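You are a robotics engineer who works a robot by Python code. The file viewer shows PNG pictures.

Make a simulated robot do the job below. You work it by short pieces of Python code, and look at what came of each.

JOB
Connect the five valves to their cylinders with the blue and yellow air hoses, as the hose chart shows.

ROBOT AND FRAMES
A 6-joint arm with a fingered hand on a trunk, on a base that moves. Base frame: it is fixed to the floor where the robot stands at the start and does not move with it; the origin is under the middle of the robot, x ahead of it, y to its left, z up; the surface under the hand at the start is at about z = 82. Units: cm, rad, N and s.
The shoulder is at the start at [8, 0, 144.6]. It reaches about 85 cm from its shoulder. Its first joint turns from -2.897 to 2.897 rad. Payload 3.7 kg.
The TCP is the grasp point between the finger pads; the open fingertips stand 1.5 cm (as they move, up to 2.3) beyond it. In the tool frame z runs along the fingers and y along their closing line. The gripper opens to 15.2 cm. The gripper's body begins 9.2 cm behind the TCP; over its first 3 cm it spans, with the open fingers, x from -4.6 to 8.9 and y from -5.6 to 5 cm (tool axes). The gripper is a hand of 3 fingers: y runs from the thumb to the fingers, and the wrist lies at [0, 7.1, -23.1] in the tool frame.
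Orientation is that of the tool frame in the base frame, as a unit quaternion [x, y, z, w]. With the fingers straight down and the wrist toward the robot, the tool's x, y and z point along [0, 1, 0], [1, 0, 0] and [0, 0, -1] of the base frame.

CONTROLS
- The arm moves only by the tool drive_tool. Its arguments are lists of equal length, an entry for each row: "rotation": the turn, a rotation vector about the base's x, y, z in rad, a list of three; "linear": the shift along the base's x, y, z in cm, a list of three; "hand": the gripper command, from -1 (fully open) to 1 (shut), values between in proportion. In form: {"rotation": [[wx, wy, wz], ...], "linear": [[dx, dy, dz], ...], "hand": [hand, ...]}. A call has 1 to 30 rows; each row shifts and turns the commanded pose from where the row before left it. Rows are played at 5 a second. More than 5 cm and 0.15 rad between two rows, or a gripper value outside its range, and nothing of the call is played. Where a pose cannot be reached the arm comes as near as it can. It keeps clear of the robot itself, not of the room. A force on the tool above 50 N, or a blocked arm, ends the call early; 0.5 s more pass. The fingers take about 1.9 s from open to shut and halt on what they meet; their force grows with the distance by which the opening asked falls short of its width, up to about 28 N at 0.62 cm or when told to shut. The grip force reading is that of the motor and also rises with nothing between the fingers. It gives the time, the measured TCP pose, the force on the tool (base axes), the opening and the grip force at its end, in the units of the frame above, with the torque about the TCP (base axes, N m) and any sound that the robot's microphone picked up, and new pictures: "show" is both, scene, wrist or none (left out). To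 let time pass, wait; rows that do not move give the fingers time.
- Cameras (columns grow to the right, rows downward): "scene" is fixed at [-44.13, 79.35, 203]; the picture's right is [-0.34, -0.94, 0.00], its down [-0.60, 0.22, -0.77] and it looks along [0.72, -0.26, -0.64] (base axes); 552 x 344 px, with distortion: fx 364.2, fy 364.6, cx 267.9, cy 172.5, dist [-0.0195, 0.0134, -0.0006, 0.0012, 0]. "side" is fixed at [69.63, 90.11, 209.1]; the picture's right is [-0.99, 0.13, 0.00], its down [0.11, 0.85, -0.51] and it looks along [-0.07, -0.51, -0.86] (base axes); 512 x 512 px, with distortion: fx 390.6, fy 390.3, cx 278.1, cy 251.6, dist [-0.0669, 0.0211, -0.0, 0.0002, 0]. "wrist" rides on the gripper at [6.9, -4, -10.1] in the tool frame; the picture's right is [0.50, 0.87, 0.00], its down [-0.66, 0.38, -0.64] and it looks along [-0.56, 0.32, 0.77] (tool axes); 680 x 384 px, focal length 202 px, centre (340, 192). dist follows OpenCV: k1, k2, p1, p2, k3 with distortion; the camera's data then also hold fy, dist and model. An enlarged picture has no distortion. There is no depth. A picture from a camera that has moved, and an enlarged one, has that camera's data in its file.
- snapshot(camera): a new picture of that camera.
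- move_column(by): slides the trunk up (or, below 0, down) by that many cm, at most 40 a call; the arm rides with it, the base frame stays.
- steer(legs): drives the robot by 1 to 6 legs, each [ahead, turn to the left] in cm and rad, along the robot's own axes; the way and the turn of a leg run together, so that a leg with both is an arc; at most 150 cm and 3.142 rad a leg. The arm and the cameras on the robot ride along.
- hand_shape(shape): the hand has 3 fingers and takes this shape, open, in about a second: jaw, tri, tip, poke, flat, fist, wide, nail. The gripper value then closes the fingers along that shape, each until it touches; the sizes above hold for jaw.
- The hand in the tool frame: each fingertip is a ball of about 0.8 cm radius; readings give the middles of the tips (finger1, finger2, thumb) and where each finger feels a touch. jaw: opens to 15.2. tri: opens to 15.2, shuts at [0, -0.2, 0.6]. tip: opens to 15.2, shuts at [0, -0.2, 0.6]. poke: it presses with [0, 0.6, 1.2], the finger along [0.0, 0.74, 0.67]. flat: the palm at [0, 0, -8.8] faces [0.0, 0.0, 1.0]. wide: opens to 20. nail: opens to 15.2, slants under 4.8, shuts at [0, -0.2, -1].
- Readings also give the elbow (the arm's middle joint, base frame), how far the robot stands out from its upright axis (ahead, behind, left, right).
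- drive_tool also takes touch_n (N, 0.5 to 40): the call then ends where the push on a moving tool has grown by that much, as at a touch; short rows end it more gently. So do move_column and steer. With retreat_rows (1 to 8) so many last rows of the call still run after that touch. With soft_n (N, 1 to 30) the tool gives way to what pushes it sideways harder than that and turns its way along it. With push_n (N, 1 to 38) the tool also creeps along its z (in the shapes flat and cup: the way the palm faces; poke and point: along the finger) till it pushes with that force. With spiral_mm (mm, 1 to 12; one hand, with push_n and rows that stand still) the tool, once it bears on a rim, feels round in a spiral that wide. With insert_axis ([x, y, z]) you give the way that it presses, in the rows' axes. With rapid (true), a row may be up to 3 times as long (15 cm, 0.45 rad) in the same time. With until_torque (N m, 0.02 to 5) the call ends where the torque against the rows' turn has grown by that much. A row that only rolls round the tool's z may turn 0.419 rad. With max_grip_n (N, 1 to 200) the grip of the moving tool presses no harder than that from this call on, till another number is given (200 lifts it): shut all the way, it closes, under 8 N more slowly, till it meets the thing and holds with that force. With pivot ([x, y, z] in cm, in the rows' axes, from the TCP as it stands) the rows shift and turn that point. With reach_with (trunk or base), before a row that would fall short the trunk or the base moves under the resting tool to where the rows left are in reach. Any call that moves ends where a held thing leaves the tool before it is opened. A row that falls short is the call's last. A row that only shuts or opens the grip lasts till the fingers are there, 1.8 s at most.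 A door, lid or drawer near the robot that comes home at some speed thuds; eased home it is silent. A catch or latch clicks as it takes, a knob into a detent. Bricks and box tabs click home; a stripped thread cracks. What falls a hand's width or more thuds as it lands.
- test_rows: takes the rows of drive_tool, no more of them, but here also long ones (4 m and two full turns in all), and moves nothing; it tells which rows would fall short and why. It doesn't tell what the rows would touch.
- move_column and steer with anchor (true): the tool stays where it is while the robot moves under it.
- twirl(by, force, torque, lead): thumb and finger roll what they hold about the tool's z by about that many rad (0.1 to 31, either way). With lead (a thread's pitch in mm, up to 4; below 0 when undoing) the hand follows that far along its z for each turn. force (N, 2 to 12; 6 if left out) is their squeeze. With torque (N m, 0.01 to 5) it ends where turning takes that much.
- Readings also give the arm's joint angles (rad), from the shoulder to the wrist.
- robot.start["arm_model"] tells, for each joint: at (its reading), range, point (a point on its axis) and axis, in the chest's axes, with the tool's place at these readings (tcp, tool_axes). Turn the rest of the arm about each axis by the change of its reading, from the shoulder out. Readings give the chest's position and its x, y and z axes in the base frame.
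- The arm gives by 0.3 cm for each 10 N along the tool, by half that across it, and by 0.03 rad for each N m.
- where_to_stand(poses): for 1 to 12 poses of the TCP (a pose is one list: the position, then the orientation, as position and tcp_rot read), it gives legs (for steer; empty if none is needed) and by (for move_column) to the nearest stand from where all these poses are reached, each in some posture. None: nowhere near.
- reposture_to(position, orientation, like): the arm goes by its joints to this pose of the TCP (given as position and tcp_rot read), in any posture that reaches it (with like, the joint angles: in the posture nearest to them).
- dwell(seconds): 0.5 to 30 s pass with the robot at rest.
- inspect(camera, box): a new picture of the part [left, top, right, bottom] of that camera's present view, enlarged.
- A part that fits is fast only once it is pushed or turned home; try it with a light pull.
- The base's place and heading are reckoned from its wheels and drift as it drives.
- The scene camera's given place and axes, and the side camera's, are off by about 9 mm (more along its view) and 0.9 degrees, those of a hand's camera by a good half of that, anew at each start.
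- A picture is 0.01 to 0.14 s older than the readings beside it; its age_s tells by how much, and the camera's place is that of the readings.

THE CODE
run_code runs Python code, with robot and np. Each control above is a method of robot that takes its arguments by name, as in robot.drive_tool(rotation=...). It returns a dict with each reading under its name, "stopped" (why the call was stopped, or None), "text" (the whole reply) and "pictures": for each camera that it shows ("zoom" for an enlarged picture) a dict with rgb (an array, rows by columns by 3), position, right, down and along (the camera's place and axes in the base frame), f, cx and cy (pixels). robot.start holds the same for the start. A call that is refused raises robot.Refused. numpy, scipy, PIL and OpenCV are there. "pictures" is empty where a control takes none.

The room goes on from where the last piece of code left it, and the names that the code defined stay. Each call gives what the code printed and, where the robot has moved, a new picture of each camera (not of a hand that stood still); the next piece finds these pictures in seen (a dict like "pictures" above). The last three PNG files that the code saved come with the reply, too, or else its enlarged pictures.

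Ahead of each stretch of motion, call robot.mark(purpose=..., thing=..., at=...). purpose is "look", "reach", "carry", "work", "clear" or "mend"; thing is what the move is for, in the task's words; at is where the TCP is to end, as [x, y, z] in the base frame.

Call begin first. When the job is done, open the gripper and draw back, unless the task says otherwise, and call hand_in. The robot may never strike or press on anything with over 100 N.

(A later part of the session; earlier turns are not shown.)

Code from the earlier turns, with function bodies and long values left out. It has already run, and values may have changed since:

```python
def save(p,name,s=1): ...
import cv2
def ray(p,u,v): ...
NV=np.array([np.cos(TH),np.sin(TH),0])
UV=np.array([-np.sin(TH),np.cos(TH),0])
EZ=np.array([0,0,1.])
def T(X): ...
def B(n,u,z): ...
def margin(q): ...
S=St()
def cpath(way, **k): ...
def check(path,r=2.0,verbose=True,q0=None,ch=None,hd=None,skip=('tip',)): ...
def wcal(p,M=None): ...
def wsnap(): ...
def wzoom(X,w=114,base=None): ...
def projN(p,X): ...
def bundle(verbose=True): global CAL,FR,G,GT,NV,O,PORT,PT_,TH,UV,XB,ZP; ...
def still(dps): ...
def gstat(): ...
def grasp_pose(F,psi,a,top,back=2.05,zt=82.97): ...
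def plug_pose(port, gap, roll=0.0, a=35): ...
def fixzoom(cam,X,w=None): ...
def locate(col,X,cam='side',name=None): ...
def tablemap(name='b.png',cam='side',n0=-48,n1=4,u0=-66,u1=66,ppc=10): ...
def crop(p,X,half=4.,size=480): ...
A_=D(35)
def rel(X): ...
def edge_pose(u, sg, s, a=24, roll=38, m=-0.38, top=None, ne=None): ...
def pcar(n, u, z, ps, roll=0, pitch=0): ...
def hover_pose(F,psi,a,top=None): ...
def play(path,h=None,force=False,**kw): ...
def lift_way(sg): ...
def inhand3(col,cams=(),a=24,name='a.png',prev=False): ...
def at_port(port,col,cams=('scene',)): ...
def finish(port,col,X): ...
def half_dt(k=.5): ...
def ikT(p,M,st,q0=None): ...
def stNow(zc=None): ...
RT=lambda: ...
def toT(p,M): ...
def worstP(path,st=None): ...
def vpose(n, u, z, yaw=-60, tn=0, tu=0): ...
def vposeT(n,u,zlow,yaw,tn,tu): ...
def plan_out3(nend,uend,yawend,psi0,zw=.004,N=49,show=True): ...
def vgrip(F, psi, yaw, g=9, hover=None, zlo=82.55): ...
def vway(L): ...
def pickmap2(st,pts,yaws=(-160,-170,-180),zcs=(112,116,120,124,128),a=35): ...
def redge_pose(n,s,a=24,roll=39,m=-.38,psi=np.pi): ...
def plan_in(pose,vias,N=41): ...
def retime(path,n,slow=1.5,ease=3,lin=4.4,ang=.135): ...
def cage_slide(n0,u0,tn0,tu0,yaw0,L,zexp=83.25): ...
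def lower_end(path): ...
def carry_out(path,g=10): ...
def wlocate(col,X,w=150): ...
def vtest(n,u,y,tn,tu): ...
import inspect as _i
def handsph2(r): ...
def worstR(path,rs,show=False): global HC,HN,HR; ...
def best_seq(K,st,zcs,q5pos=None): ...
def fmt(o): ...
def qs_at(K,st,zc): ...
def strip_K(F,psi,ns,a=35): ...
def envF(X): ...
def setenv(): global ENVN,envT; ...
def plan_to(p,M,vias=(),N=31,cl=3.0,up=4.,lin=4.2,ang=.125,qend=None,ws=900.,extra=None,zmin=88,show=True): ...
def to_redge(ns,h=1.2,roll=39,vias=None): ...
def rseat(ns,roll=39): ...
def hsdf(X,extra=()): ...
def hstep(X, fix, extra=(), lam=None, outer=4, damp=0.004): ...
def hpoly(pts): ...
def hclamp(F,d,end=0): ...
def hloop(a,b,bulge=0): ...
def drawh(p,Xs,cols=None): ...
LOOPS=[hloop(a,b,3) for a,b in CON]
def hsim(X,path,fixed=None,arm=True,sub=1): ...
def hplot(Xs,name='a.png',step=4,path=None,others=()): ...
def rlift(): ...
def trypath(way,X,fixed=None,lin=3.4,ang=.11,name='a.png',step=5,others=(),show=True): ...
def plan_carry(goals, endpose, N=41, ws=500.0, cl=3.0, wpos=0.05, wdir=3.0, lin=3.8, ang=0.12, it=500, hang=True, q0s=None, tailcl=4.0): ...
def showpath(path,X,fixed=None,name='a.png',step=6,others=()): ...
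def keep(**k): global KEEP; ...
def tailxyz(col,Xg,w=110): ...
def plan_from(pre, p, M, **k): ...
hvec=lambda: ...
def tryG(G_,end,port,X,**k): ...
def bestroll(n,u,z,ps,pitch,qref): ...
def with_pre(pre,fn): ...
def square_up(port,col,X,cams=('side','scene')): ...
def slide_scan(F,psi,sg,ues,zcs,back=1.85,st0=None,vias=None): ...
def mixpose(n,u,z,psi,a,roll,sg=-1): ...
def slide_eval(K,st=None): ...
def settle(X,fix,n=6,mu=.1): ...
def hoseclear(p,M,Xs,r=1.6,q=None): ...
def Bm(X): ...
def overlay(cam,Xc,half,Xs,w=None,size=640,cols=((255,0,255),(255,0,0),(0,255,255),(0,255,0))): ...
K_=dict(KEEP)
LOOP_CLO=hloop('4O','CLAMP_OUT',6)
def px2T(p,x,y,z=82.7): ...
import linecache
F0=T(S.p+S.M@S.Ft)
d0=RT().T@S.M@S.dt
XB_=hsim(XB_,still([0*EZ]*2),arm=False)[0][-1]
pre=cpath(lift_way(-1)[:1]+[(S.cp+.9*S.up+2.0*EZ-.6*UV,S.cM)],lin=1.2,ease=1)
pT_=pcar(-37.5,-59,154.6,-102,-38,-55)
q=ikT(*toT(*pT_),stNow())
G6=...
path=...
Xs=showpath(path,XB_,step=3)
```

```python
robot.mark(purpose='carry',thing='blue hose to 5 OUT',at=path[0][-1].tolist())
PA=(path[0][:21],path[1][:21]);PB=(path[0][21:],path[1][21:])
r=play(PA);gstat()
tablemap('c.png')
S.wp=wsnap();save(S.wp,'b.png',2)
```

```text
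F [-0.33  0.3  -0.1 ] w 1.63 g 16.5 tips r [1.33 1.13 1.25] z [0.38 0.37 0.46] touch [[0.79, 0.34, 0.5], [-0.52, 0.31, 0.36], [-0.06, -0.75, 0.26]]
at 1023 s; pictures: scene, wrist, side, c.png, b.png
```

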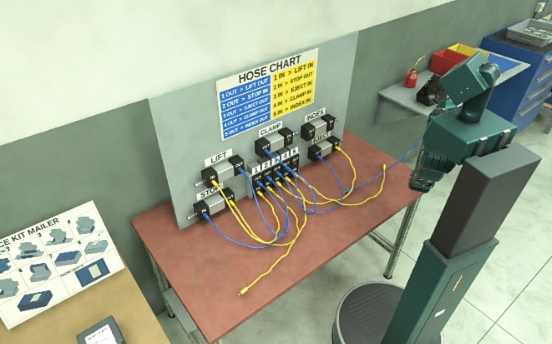

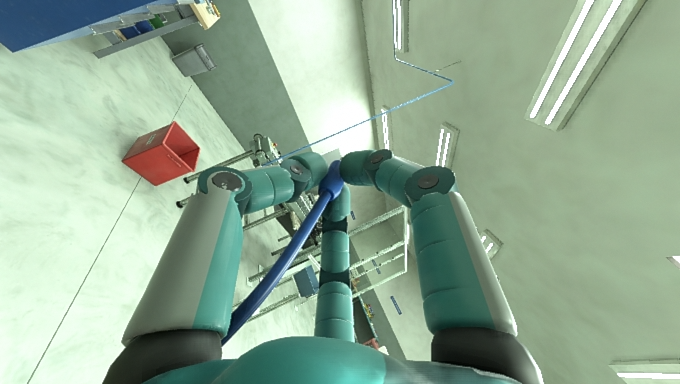

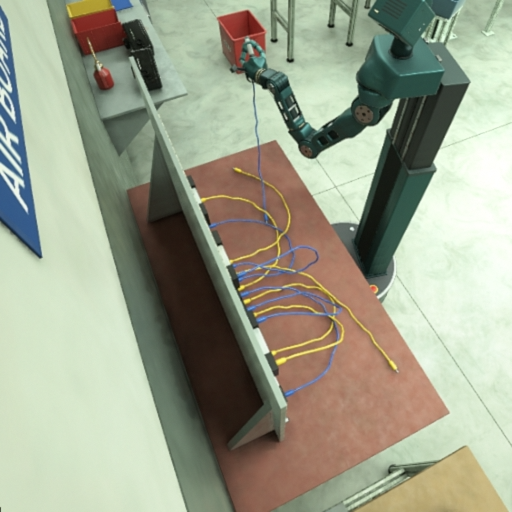

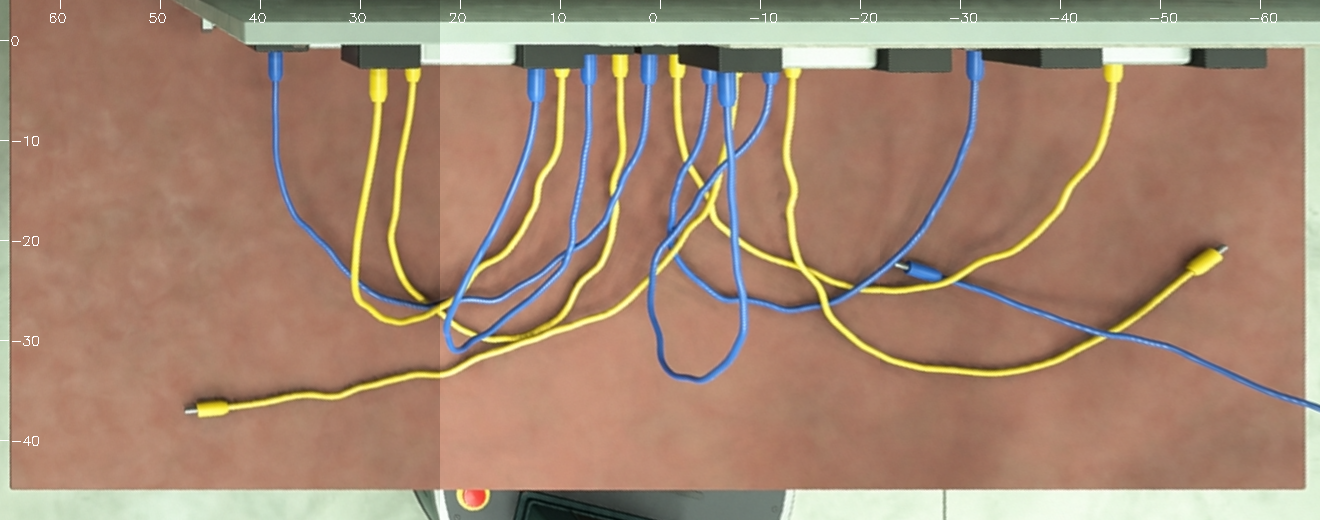

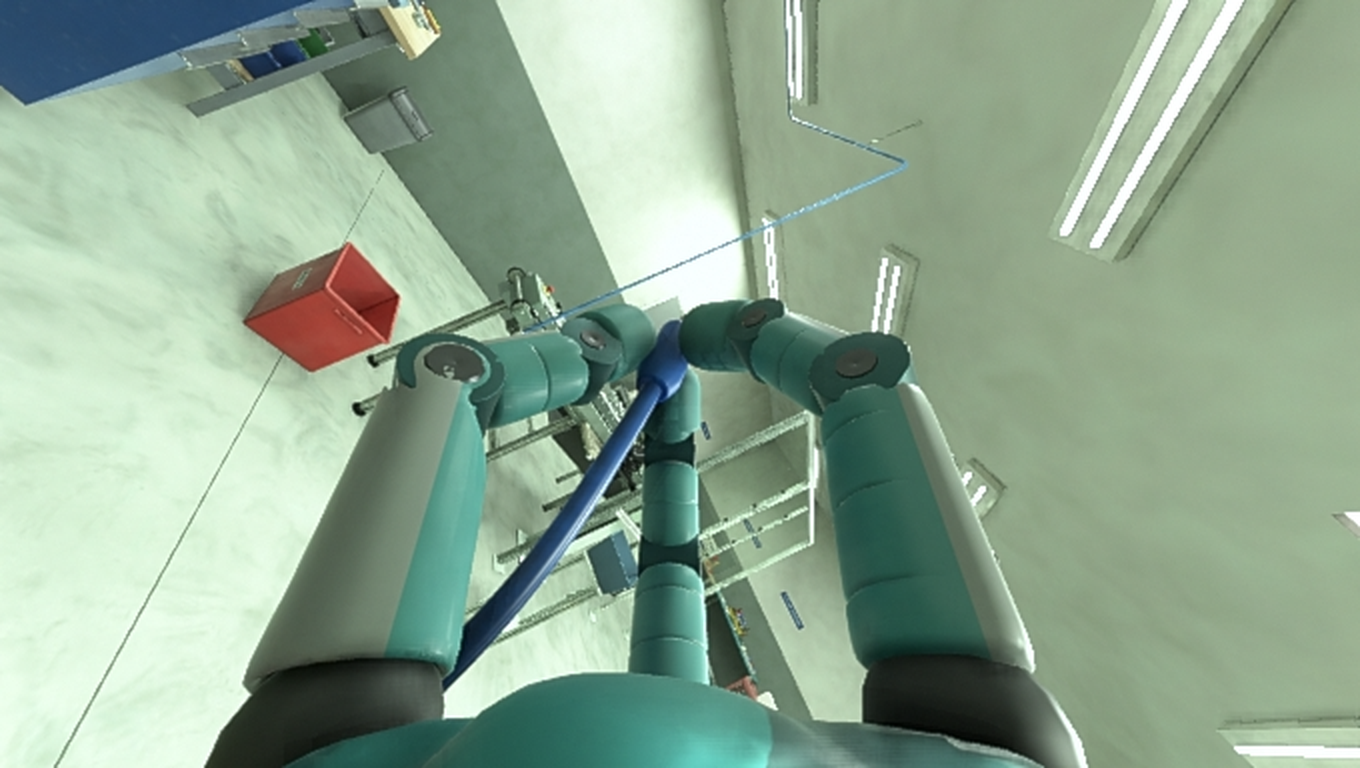

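```python
r=play(PB);gstat();XH=Xs[-1]
for i in range(3):
    t=tailxyz('b',B(-34,-52,84),80);print(None if t is None else t.round(1))
save(fixzoom('scene',B(-32,-45,88),130),'b.png',1.2)
tablemap('c.png')
```

```text
F [-0.27 -0.23 -0.7 ] w 1.7 g 11.2 tips r [1.44 1.08 1.35] z [0.43 0.37 0.49] touch [[0.79, 0.3, 0.47], [-0.44, 0.26, 0.39], [0.02, -0.8, 0.25]] 
[-30.2 -48.   85.2]
[-30.8 -48.4  85.2]
[-31.4 -49.   85.1]
at 1028 s; pictures: scene, wrist, side, b.png, c.png
```

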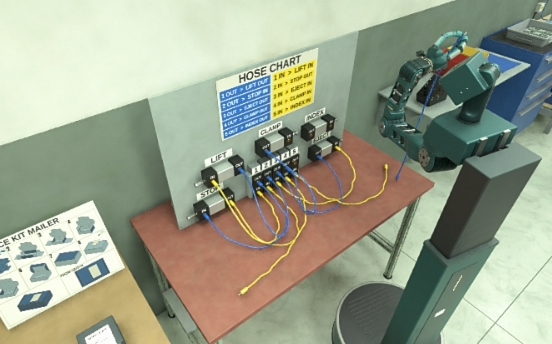

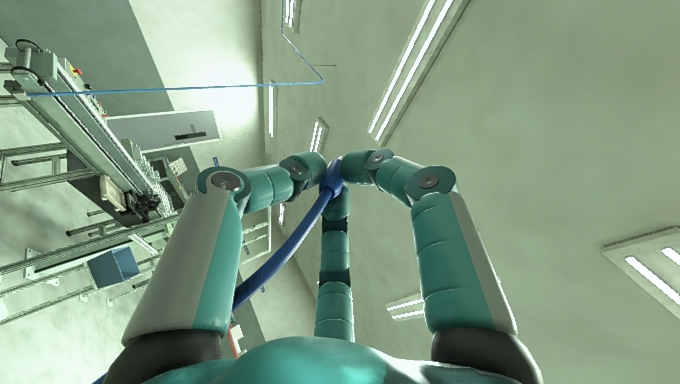

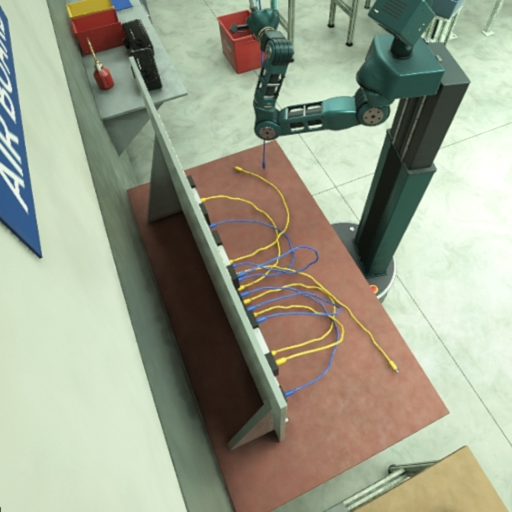

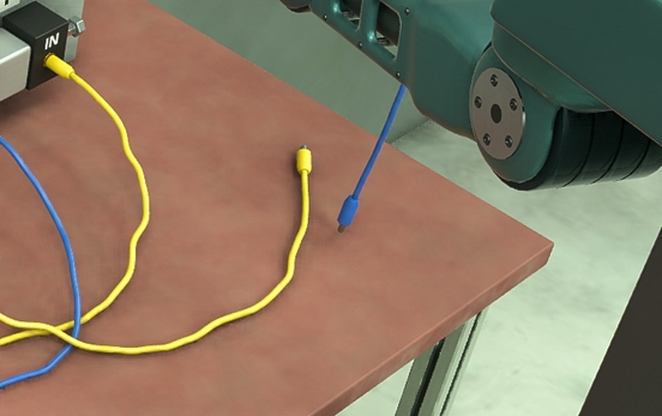

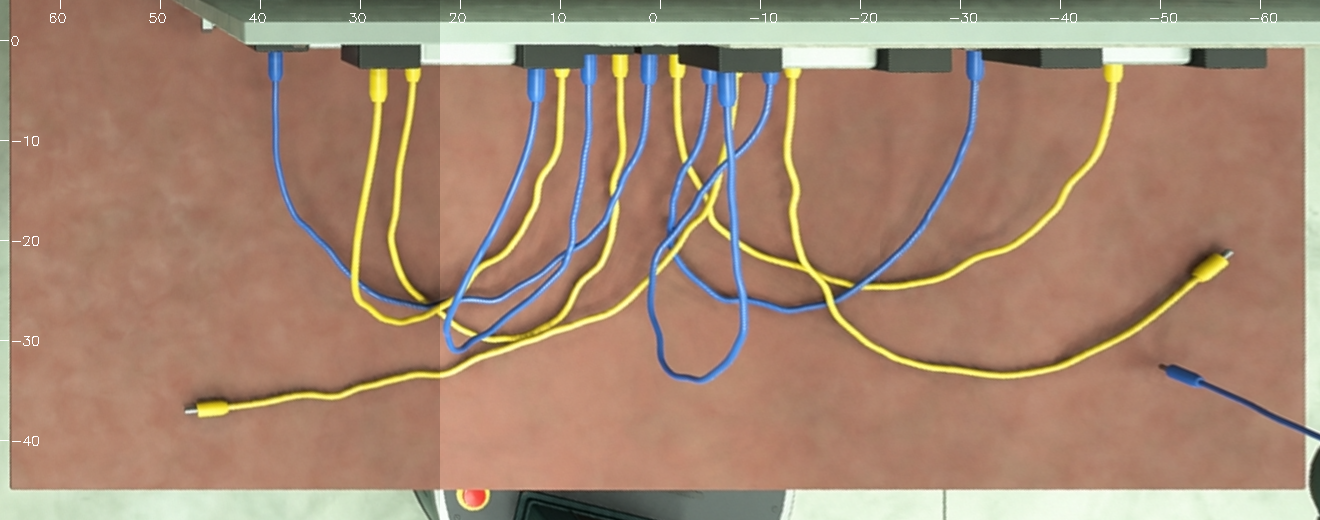

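```python
t=tailxyz('b',B(-34,-52,84),80);print(t.round(1))
inhand3('b',cams=(),prev=True,name='b.png') if 'name' in _i.signature(inhand3).parameters else inhand3('b',cams=(),prev=True)
print(S.Ft,S.dt);gstat() 
t=tailxyz('b',B(-34,-52,84),80);print(t.round(1))
```

```text
[-34.6 -51.7  85.1]
in hand: moved [-0.08 -0.26 -0.12] turned 6.1 beta 14.0 inl [26] | yaw -107.3 pitch 49.4 tip [-37.83 -59.95 155.02] offs []
 lower tips behind F 1.52 top 1.11 dist [1.39, 1.38, 1.1] side -8.3
[0.33 0.07 1.81] [0.09 0.22 0.97]
F [-0.27 -0.23 -0.7 ] w 1.7 g 11.2 tips r [1.44 1.08 1.35] z [0.43 0.37 0.49] touch [[0.79, 0.3, 0.47], [-0.44, 0.26, 0.39], [0.02, -0.8, 0.25]] 
[-34.9 -51.8  85.1]
at 1035 s; pictures: b.png
```

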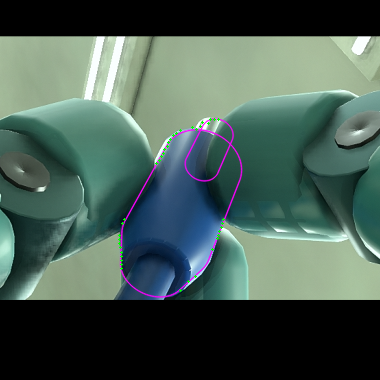

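```python
XH2=XH+np.outer(np.linspace(0,1,len(XH))**3,[t[0]-XH[-1,0],t[1]-XH[-1,1],0])
K_['portR']=([-12,-41,70],[0,-24,90.5]);K_['loopR']=([-27,-41,70],[0,0,85]);keep(**K_)
pv=pcar(-8.5,-12.2,94.2,3,0,0);print(ikT(*toT(*pv),stNow()),ikT(*toT(*plug_pose('5O',-1.25,0,24)),stNow()))
res=[]
for g0 in([(-36,-51,149,-92,-35,-56),(-31,-42,141,-72,-30,-52),(-23,-31,129,-52,-20,-42)],[(-35,-51,149,-90,-35,-56),(-28,-42,141,-68,-30,-52),(-20,-31,129,-48,-20,-42)]):
    G6=g0+[(-17,-22,114,-30,-10,-26),(-13,-15,101,-10,0,-9)]
    res.append(tryG(G6,pv,'5O',XH2,N=29,wpos=.12,ws=250.,lin=3.0,ang=.1))
Xs=showpath(res[0][1],XH2,step=4)
```

```text
[-0.19  0.01  2.02  0.82 -1.31  0.44] [-0.26  0.22  1.68  0.77 -1.13  0.42]
((4.42, 30, 'cam/clo2'), 'margin 0.14 elbow 2.02', 38) (3.8, 'cam') [([-33.0, -56.0, 83.0], -70, -39), ([-41.0, -61.0, 83.0], -101, -41), ([-35.0, -52.0, 83.0], -106, -35)]
((4.4, 30, 'cam/clo2'), 'margin 0.14 elbow 2.02', 38) (3.9, 'cam') [([-32.0, -57.0, 83.0], -71, -38), ([-40.0, -62.0, 83.0], -99, -40), ([-35.0, -52.0, 83.0], -113, -35)]
0 [-37. -58. 154.] h-107 e50 [ 0.23  1.18  2.23 -1.16 -1.7   0.07] m 0.30 s 0.03 (9.0, 'tip/table') (7.9, 'cam') tail [-35. -52.  83.]
4 [-35. -51. 149.] h-97 e55 [-0.02  0.95  2.34 -1.53 -1.55 -0.07] m 0.23 s 0.10 (9.0, 'tip/table') (6.1, 'upper') tail [-35. -52.  83.]
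8 [-31. -42. 141.] h-76 e53 [-0.32  0.69  2.37 -1.8  -1.54 -0.1 ] m 0.20 s 0.07 (9.0, 'tip/table') (5.3, 'cam') tail [-35. -52.  83.]
12 [-25. -34. 133.] h-59 e47 [-0.59  0.5   2.35 -1.79 -1.66  0.04] m 0.21 s 0.06 (9.0, 'tip/table') (4.6, 'cam') tail [-35. -52.  83.]
16 [-21. -28. 124.] h-45 e39 [-0.77  0.33  2.35 -1.54 -1.77  0.29] m 0.22 s 0.08 (8.96, 'upper/table') (4.6, 'cam') tail [-35. -52.  83.]
20 [-17. -23. 115.] h-31 e31 [-0.83  0.16  2.38 -1.15 -1.74  0.51] m 0.19 s 0.10 (8.64, 'upper/table') (4.2, 'cam') tail [-35. -52.  83.]
24 [-15. -19. 108.] h-19 e21 [-0.75  0.03  2.42 -0.68 -1.62  0.61] m 0.15 s 0.13 (7.1, 'cam/clo2') (3.9, 'cam') tail [-35. -52.  83.]
28 [-12. -16. 102.] h-9 e11 [-0.55 -0.03  2.39 -0.14 -1.49  0.6 ] m 0.18 s 0.14 (4.73, 'cam/clo2') (4.1, 'cam') tail [-35. -52.  83.]
32 [-10. -13.  97.] h-2 e4 [-0.33 -0.02  2.23  0.39 -1.38  0.52] m 0.34 s 0.13 (4.66, 'cam/clo2') (7.5, 'cam') tail [-33. -56.  83.]
36 [ -9. -12.  94.] h3 e0 [-0.2   0.01  2.04  0.79 -1.31  0.44] m 0.53 s 0.06 (5.58, 'finger/portR') (8.4, 'cam') tail [-33. -56.  83.]
40 [ -3. -12.  93.] h3 e0 [-0.22  0.14  1.81  0.82 -1.24  0.4 ] m 0.75 s 0.07 (3.57, 'tip/blocks') (7.4, 'roll') tail [-33. -56.  83.]
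42 [ -0. -11.  92.] h3 e0 [-0.23  0.24  1.66  0.83 -1.18  0.36] m 0.82 s 0.08 (0.18, 'tip/blocks') (7.0, 'roll') tail [-33. -56.  83.]
((0.18, 42, 'tip/blocks'), 'margin 0.14 elbow 1.66', 43) (3.8, 'cam') every row is in reach
at 1038 s; pictures: scene, wrist, side, a.png
```

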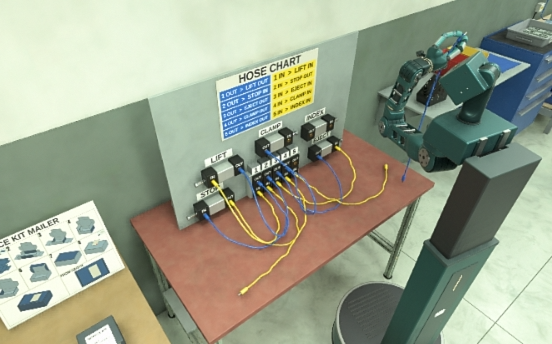

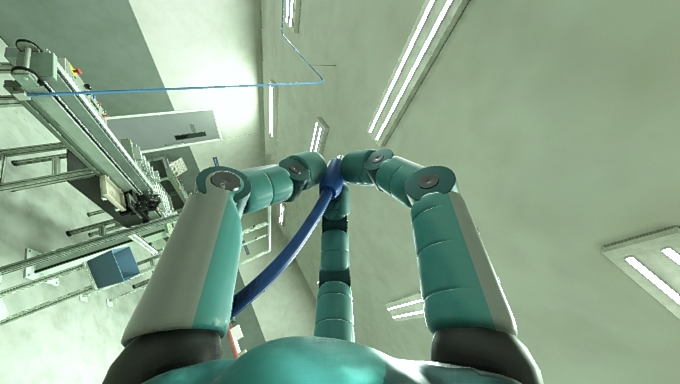

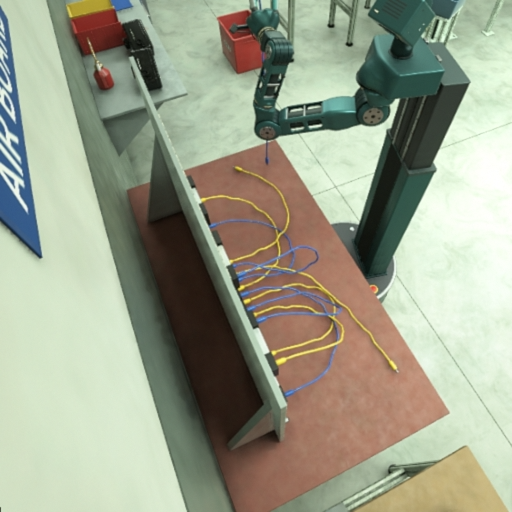

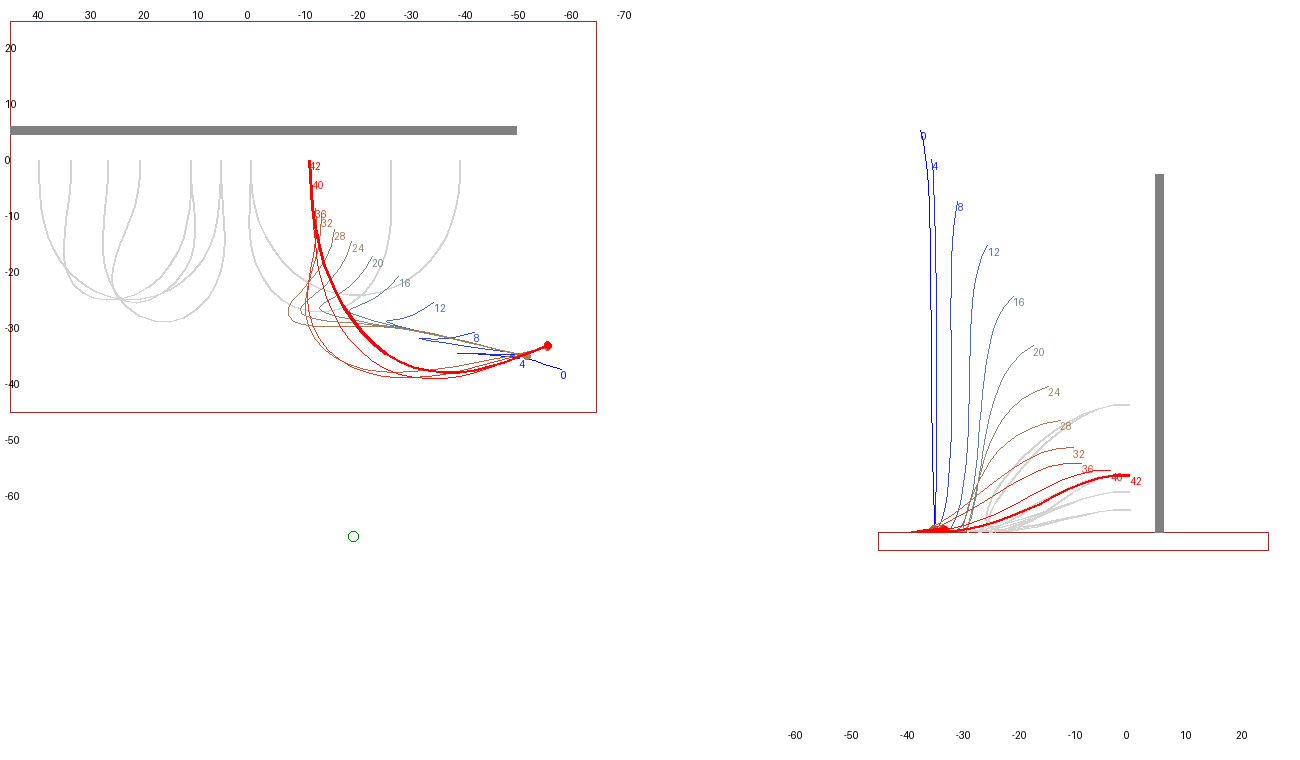

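```python
G6=[(-35,-51,148.5,-92,-35,-56),(-30,-42,141,-72,-30,-52),(-22,-31,129,-52,-20,-42),(-16,-22,114,-30,-10,-26),(-12,-15,101,-10,0,-9)]
pv=pcar(-8,-12.1,94.1,3,0,0)
path=with_pre(still([-.35*EZ+.3*NV+.15*UV]*4),lambda:plan_carry(G6,pv,N=29,wpos=.12,wdir=12,ws=250.,lin=3.0,ang=.1));print(worstP(path));o=check(path,1.3);assert o[0]>.05 and o[1]<.3
robot.mark(purpose='carry',thing='blue hose to 5 OUT',at=path[0][-1].tolist())
r=play(path);gstat();X=at_port('5O','b',cams=('side','scene'));print(S.Ft,S.dt);tablemap('c.png')
```

```text
((4.58, 34, 'cam/clo2'), 'margin 0.15 elbow 2.00', 41)
rows 41 joint margin 0.15 max step 0.14 clear (7.9, 'fore', 'table', 40) end q [-0.19  0.02  2.    0.81 -1.3   0.44]
F [-0.01  0.32 -1.2 ] w 1.59 g 13.5 tips r [1.44 1.02 1.35] z [0.43 0.6  0.49] touch [[0.79, 0.29, 0.54], [-0.37, 0.29, 0.5], [0.0, -0.77, 0.44]] 
ports [('5O', [-0.27, 0.06, -0.01])]
5O seen [ -0.17 -11.17  92.32] model [  0.   -11.24  92.32] e 0.26 n 159
in hand: moved [-0.15 -0.08 -0.13] turned 6.4 beta 7.6 inl [25, 47, 33] | yaw 7.7 pitch -4.8 tip [ -6.71 -11.86  93.64] offs [array([-0.03,  0.03, -0.02]), array([-0.07,  0.02, -0.08])]
 lower tips behind F 1.21 top 1.08 dist [1.43, 1.18, 1.19] side -4.0
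rel [ 6.63  0.67 -1.35]
[ 0.17 -0.01  1.67] [0.06 0.12 0.99]
at 1048 s; pictures: scene, wrist, side, a.png, b.png, c.png
```

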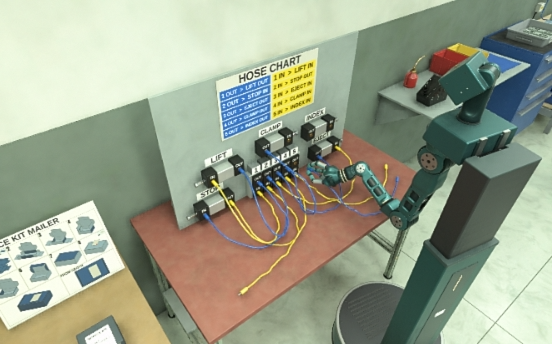

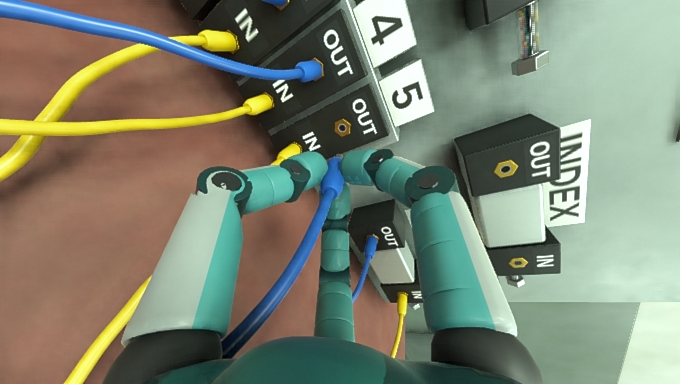

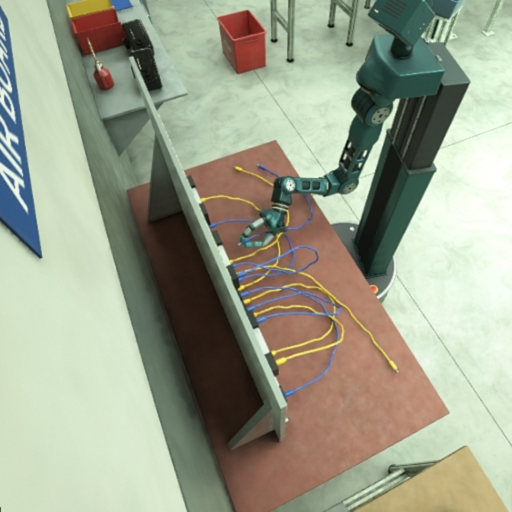

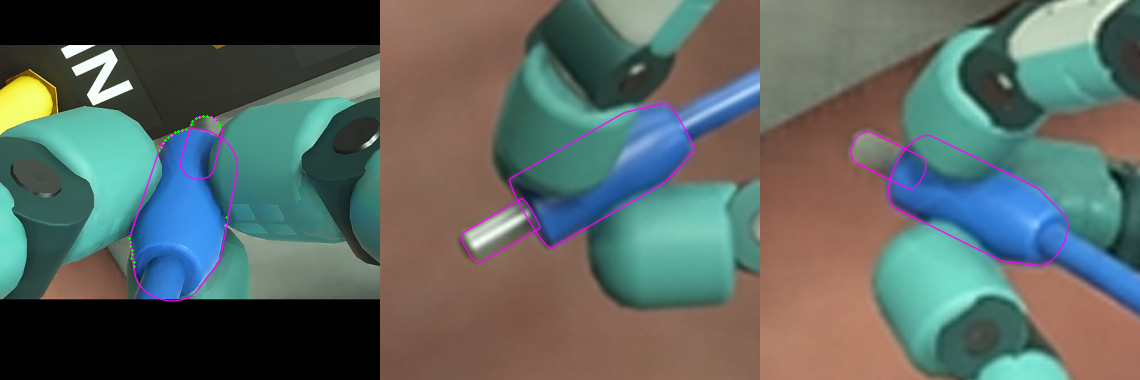

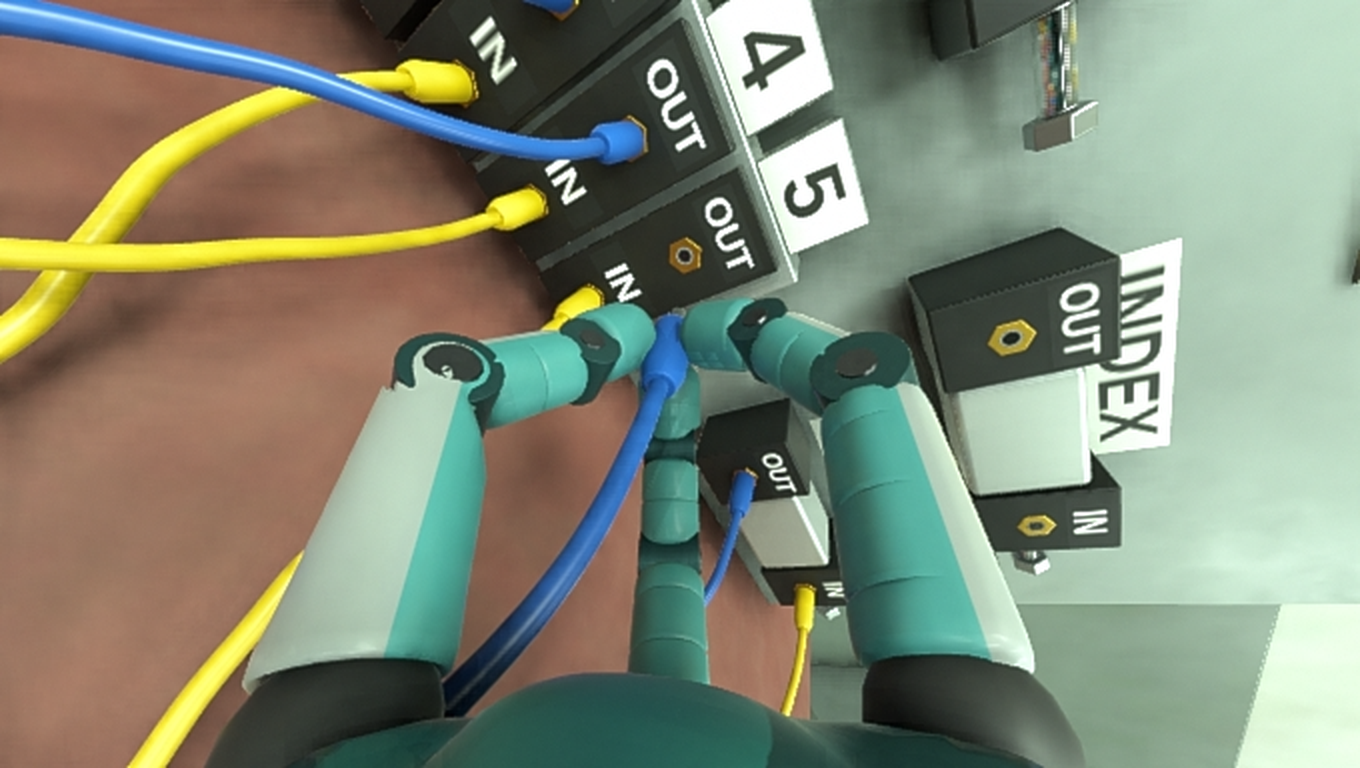

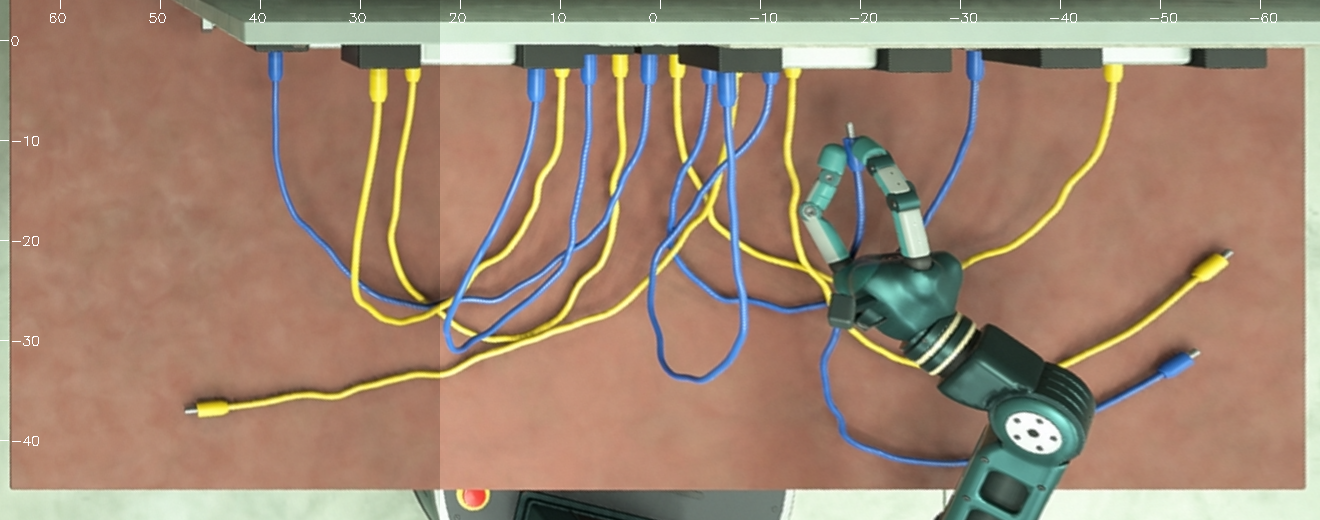

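```python
X=square_up('5O','b',X)
```

```text
rows 6 joint margin 0.58 max step 0.09 clear (5.8, 'finger', 'valves', 5) end q [-0.32  0.1   1.78  0.71 -0.97  0.45]
(3.2, 'finger', 'valves') margin 0.88
5O seen [  0.11 -11.31  92.27] model [  0.   -11.24  92.32] e 1.37 n 131
in hand: moved [ 0.05 -0.1  -0.11] turned 1.0 beta 7.4 inl [21, 50, 24] | yaw 0.6 pitch 0.2 tip [ -1.64 -11.05  92.29] offs [array([-0.05, -0.02,  0.01]), array([-0.07, -0.03, -0.06])]
 lower tips behind F 1.24 top 0.96 dist [1.44, 1.21, 1.11] side -3.0
rel [ 1.69 -0.23  0.  ] Ft moved [ 0.05 -0.1  -0.11]
F [-0.34 -0.84 -1.3 ] w 1.68 g 14.9 tips r [1.44 0.96 1.35] z [0.43 0.42 0.37] touch [[0.7, 0.3, 0.48], [-0.49, 0.26, 0.37], [-0.01, -0.84, 0.38]]
at 1050 s; pictures: scene, wrist, side, a.png, b.png
```

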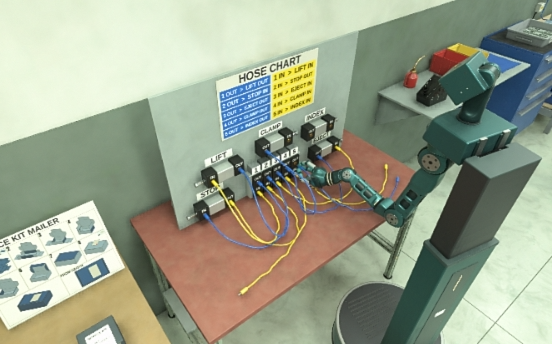

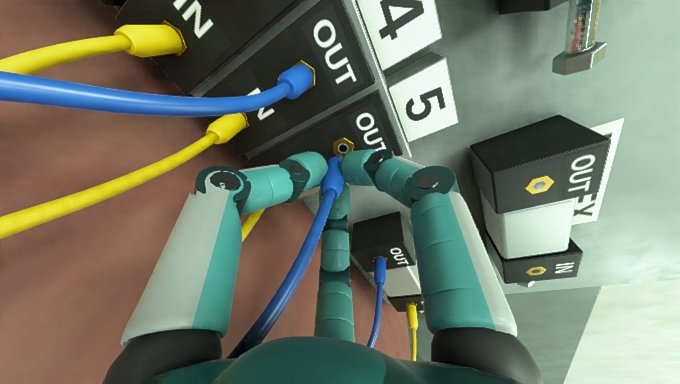

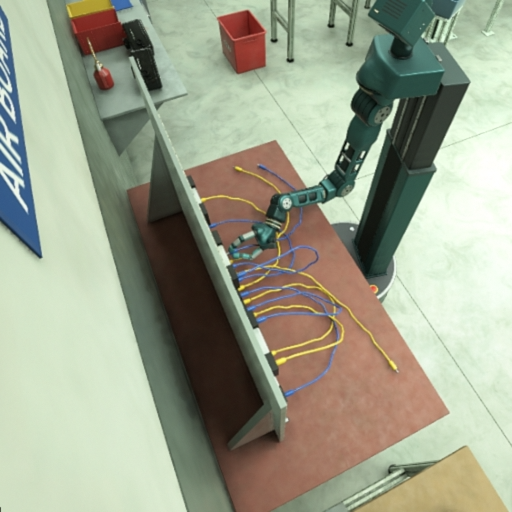

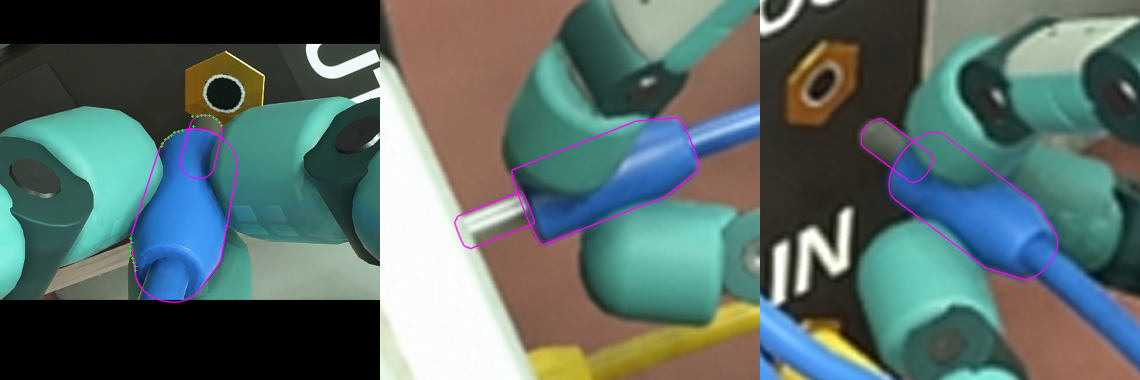

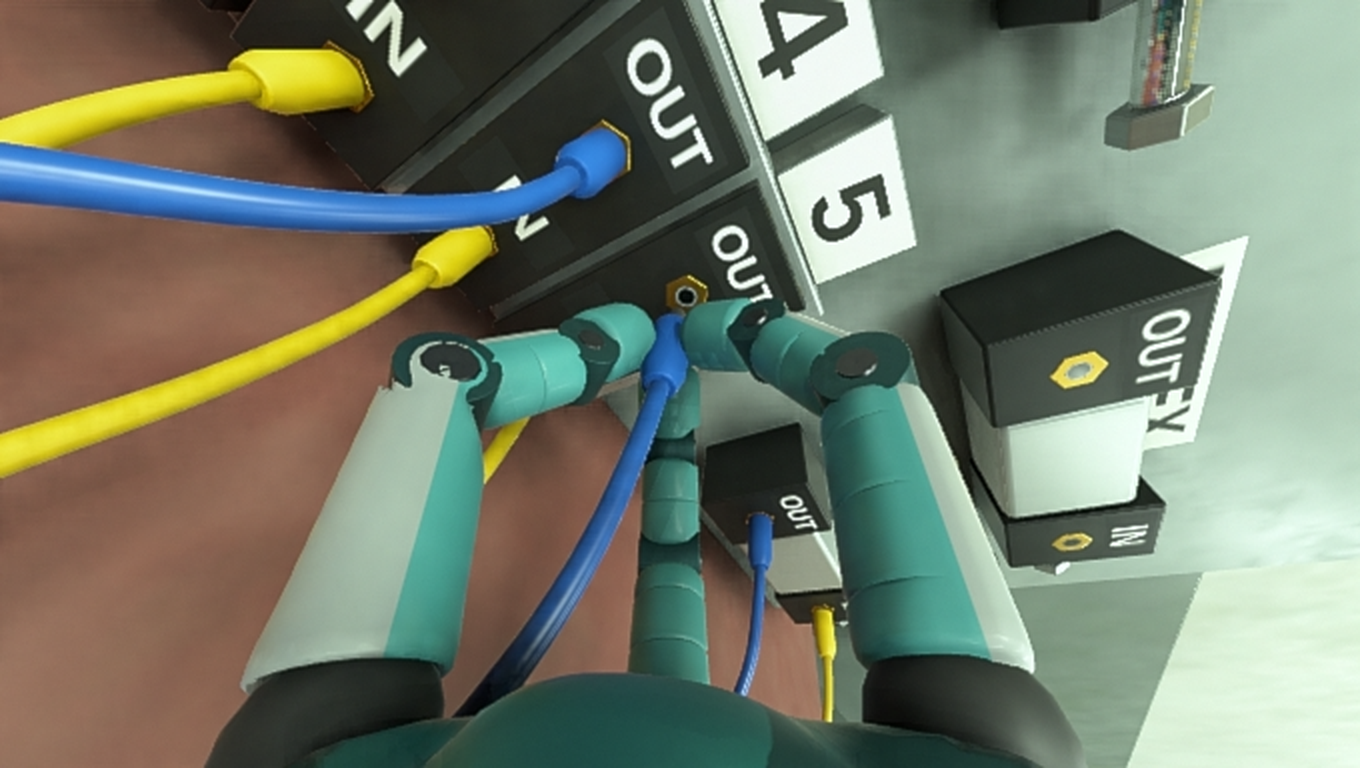

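```python
def ring_X(port,show='b.png'):
    # bore centre from the dark disc inside the white ring, on the plane n = 0
    X0=B(*PT_[port]);p=wcal(wzoom(X0));g=p['rgb'].astype(float);uv=projN(p,np.array([X0]))[0];ppc=p['f']/((X0-p['position'])@p['along'])
    yy,xx=np.mgrid[:g.shape[0],:g.shape[1]];near=np.hypot(xx-uv[0],yy-uv[1])<.75*ppc
    wht=near&(g.min(2)>.55*np.percentile(g.min(2)[near],99))&(g.max(2)-g.min(2)<45)
    pts=np.array([px2n(p,x,y) for y,x in zip(*np.nonzero(wht))][::3]);c=PT_[port][1:].copy();w=np.ones(len(pts))
    from scipy.optimize import least_squares
    s=least_squares(lambda v:np.linalg.norm(pts[:,1:]-v[:2],axis=1)-v[2],[*c,.33],loss='cauchy',f_scale=.03);v=s.x
    Xr=B(0,v[0],v[1]);im=np.ascontiguousarray(p['rgb']).copy();th=np.linspace(0,6.28,24)
    for a_ in projN(p,np.array([B(0,v[0]+v[2]*np.cos(t_),v[1]+v[2]*np.sin(t_)) for t_ in th])): cv2.circle(im,(int(round(a_[0])),int(round(a_[1]))),1,(255,0,255),-1)
    if show: save(crop({**p,'rgb':im},Xr,1.5,500),show)
    print('ring',v.round(2),len(pts));return Xr
def px2n(p,x,y,n=0.):
    c,v=ray(p,x,y);return T(c+v*(n-T(c)[0])/(v@NV))
Xr=ring_X('5O');print(T(X),rel(X),rel(Xr))
F1=S.Ft.copy()
for a in (0,.5,1):
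    S.Ft=F1-a*(F1-S.F0);print(a,rel(Xr))
S.Ft=F1
```

```text
ring [-11.25  92.33   0.39] 269
[  0.06 -11.28  92.29] [ 1.69 -0.23  0.  ] [ 1.64 -0.2   0.04]
0 [ 1.64 -0.2   0.04]
0.5 [ 1.58 -0.15  0.04]
1 [ 1.52 -0.1   0.05]
at 1050 s; pictures: b.png
```

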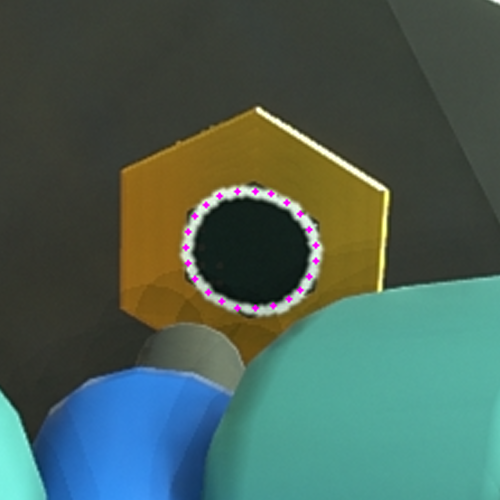

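```python
S.Ft=S.Ft-.35*(S.Ft-S.F0); X=Xr; ok=finish('5O','b',X);print(ok)
```

```text
entered 0.26, stopped False F [-3.4   2.31  0.7 ] w 1.69 g 16.2 tips r [1.36 0.96 1.35] z [0.37 0.42 0.37] touch [[0.67, 0.36, 0.49], [-0.35, 0.16, 0.36], [0.02, -0.72, 0.43]] 
 push 1.07 moved 0.36 [-14.4   2.    0.4] None
HEARD snap
 push 1.37 moved 0.79 [-12.8   2.9   0.7] snap
F [-12.8    2.88   0.7 ] w 1.75 g 23.6 tips r [1.21 0.96 1.38] z [0.3  0.42 0.37] touch [[0.69, 0.32, 0.43], [-0.28, 0.17, 0.42], [0.07, -0.75, 0.29]] 
pull [ 5.6  2.2 -0.7] moved -0.15
F [-0.18  0.47 -0.4 ] w 2.76 g 0.0 tips r [2.21 2.08 2.24] z [0.53 0.64 0.58] touch None 
gap 0.21 yaw 1.2 pitch 0.3 inl [87]
17 seated
True
at 1059 s; pictures: scene, wrist, side, a.png, c.png
```

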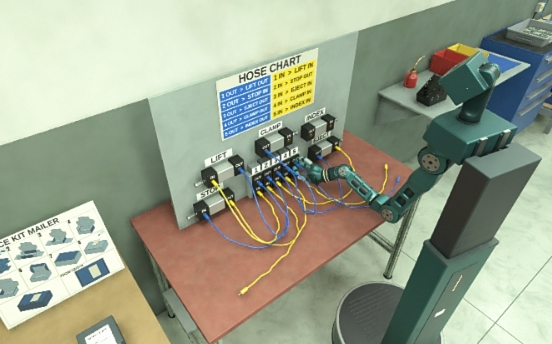

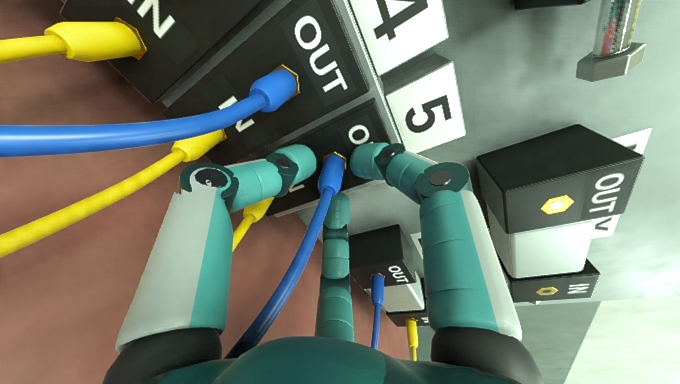

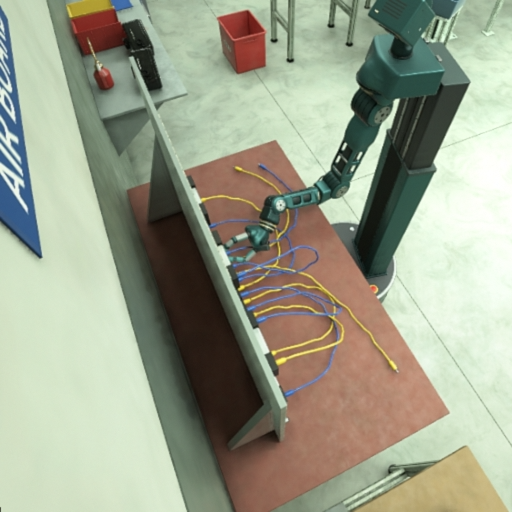

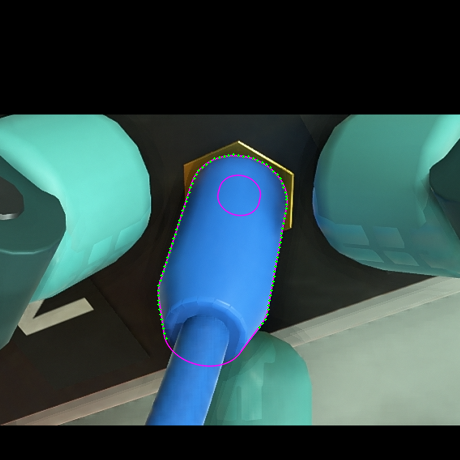

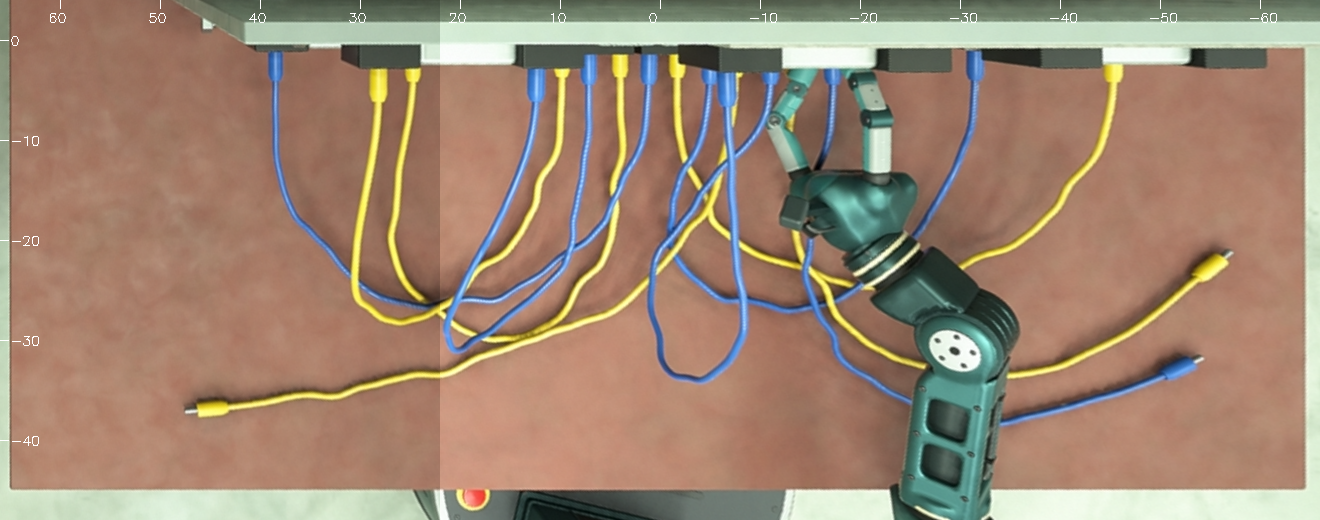

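```python
Fb,psib,im1=locate('b',B(-32.2,-53,82.7),name='a.png')
HC,HR,HN=handsph2(2.0)
ph,Mh=hover_pose(Fb,psib,A_)
pre=[(S.cp-2.5*NV+2.4*EZ-.4*UV,S.cM),(S.cp-6*NV+4.5*EZ-3*UV,S.cM)]
path=plan_from(pre,ph,Mh,up=3,cl=3.,zmin=0)
X5O=hpoly([PT_['5O'],PT_['5O']+[-8,0,-.7],[-20,-12,86.5],[-30,-17,82.5],[-37,-28,82.3],[-37,-40,82.3],T(Fb)])
q=S.q
for i,(p,M) in enumerate(zip(*path)):
    q=ikT(*toT(p,M),stNow(),q)
    if i%2==0: print(i,T(p).round(0),q.round(2),[o[:2] for o in hoseclear(p,M,LOOPS[4:6]+[LOOP_CLO,X5O],q=q)])
pg=grasp_pose(Fb,psib,A_,30,back=1.9)
for ue in (-51,-53):
    vias=[mixpose(-36.5,ue-.5,85.0,-76,35,4),mixpose(-41.5,ue-1.6,85.0,-80,35,10),mixpose(-44.6,ue-.9,84.2,-84,28,33)]
    print(ue,slide_eval([pg]+vias+[edge_pose(ue,-1,1.9,roll=39,m=-.15)]))
```

```text
side F [-32.07 -52.66] yaw -63.3 e 0.38
((2.94, 20, 'tip/portR'), 'margin 0.22 elbow 2.05', 62)  every row is in reach
((0.87, 0, 'tip/blocks'), 'margin 0.22 elbow 1.74', 18) every row is in reach [[-2.0, -12.0, 93.0], [-6.0, -13.0, 96.0], [-11.0, -22.0, 96.0], [-16.0, -32.0, 94.0], [-24.0, -42.0, 92.0], [-31.0, -49.0, 89.0]]
0 [ -2. -12.  93.] [-0.32  0.15  1.74  0.69 -0.97  0.47] [(5.9, 'finger'), (7.2, 'finger'), (-0.1, 'finger'), (-0.4, 'palm')]
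2 [ -5. -12.  95.] [-0.3   0.1   1.88  0.67 -1.05  0.53] [(6.9, 'finger'), (8.9, 'finger'), (2.0, 'finger'), (0.9, 'tip')]
4 [ -8. -15.  97.] [-0.23  0.03  2.05  0.69 -1.16  0.55] [(8.6, 'finger'), (11.1, 'palm'), (6.2, 'finger'), (2.8, 'finger')]
6 [-11. -22.  96.] [-0.09 -0.04  2.15  0.67 -1.23  0.64] [(6.9, 'finger'), (10.9, 'palm'), (11.2, 'finger'), (5.7, 'finger')]
8 [-14. -29.  95.] [ 0.07 -0.1   2.24  0.63 -1.31  0.75] [(6.3, 'tip'), (8.3, 'finger'), (17.5, 'finger'), (11.3, 'finger')]
10 [-19. -36.  93.] [ 0.22 -0.15  2.3   0.59 -1.37  0.86] [(7.8, 'finger'), (6.6, 'tip'), (23.7, 'cam'), (12.5, 'palm')]
12 [-24. -42.  92.] [ 0.39 -0.17  2.34  0.54 -1.44  0.96] [(12.0, 'finger'), (8.1, 'finger'), (28.9, 'cam'), (9.1, 'finger')]
14 [-29. -47.  90.] [ 0.54 -0.18  2.35  0.49 -1.49  1.06] [(17.6, 'finger'), (12.1, 'finger'), (34.7, 'cam'), (6.3, 'tip')]
16 [-32. -50.  88.] [ 0.63 -0.2   2.29  0.46 -1.43  1.07] [(20.4, 'finger'), (14.5, 'finger'), (37.3, 'cam'), (3.1, 'tip')]
-51 (np.float64(3.6), np.float64(0.21), np.float64(0.28), np.float64(0.07), np.float64(1.1))
-53 (np.float64(4.9), np.float64(0.17), np.float64(0.32), np.float64(0.07), np.float64(1.1))
at 1059 s; pictures: scene, wrist, side, a.png
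```

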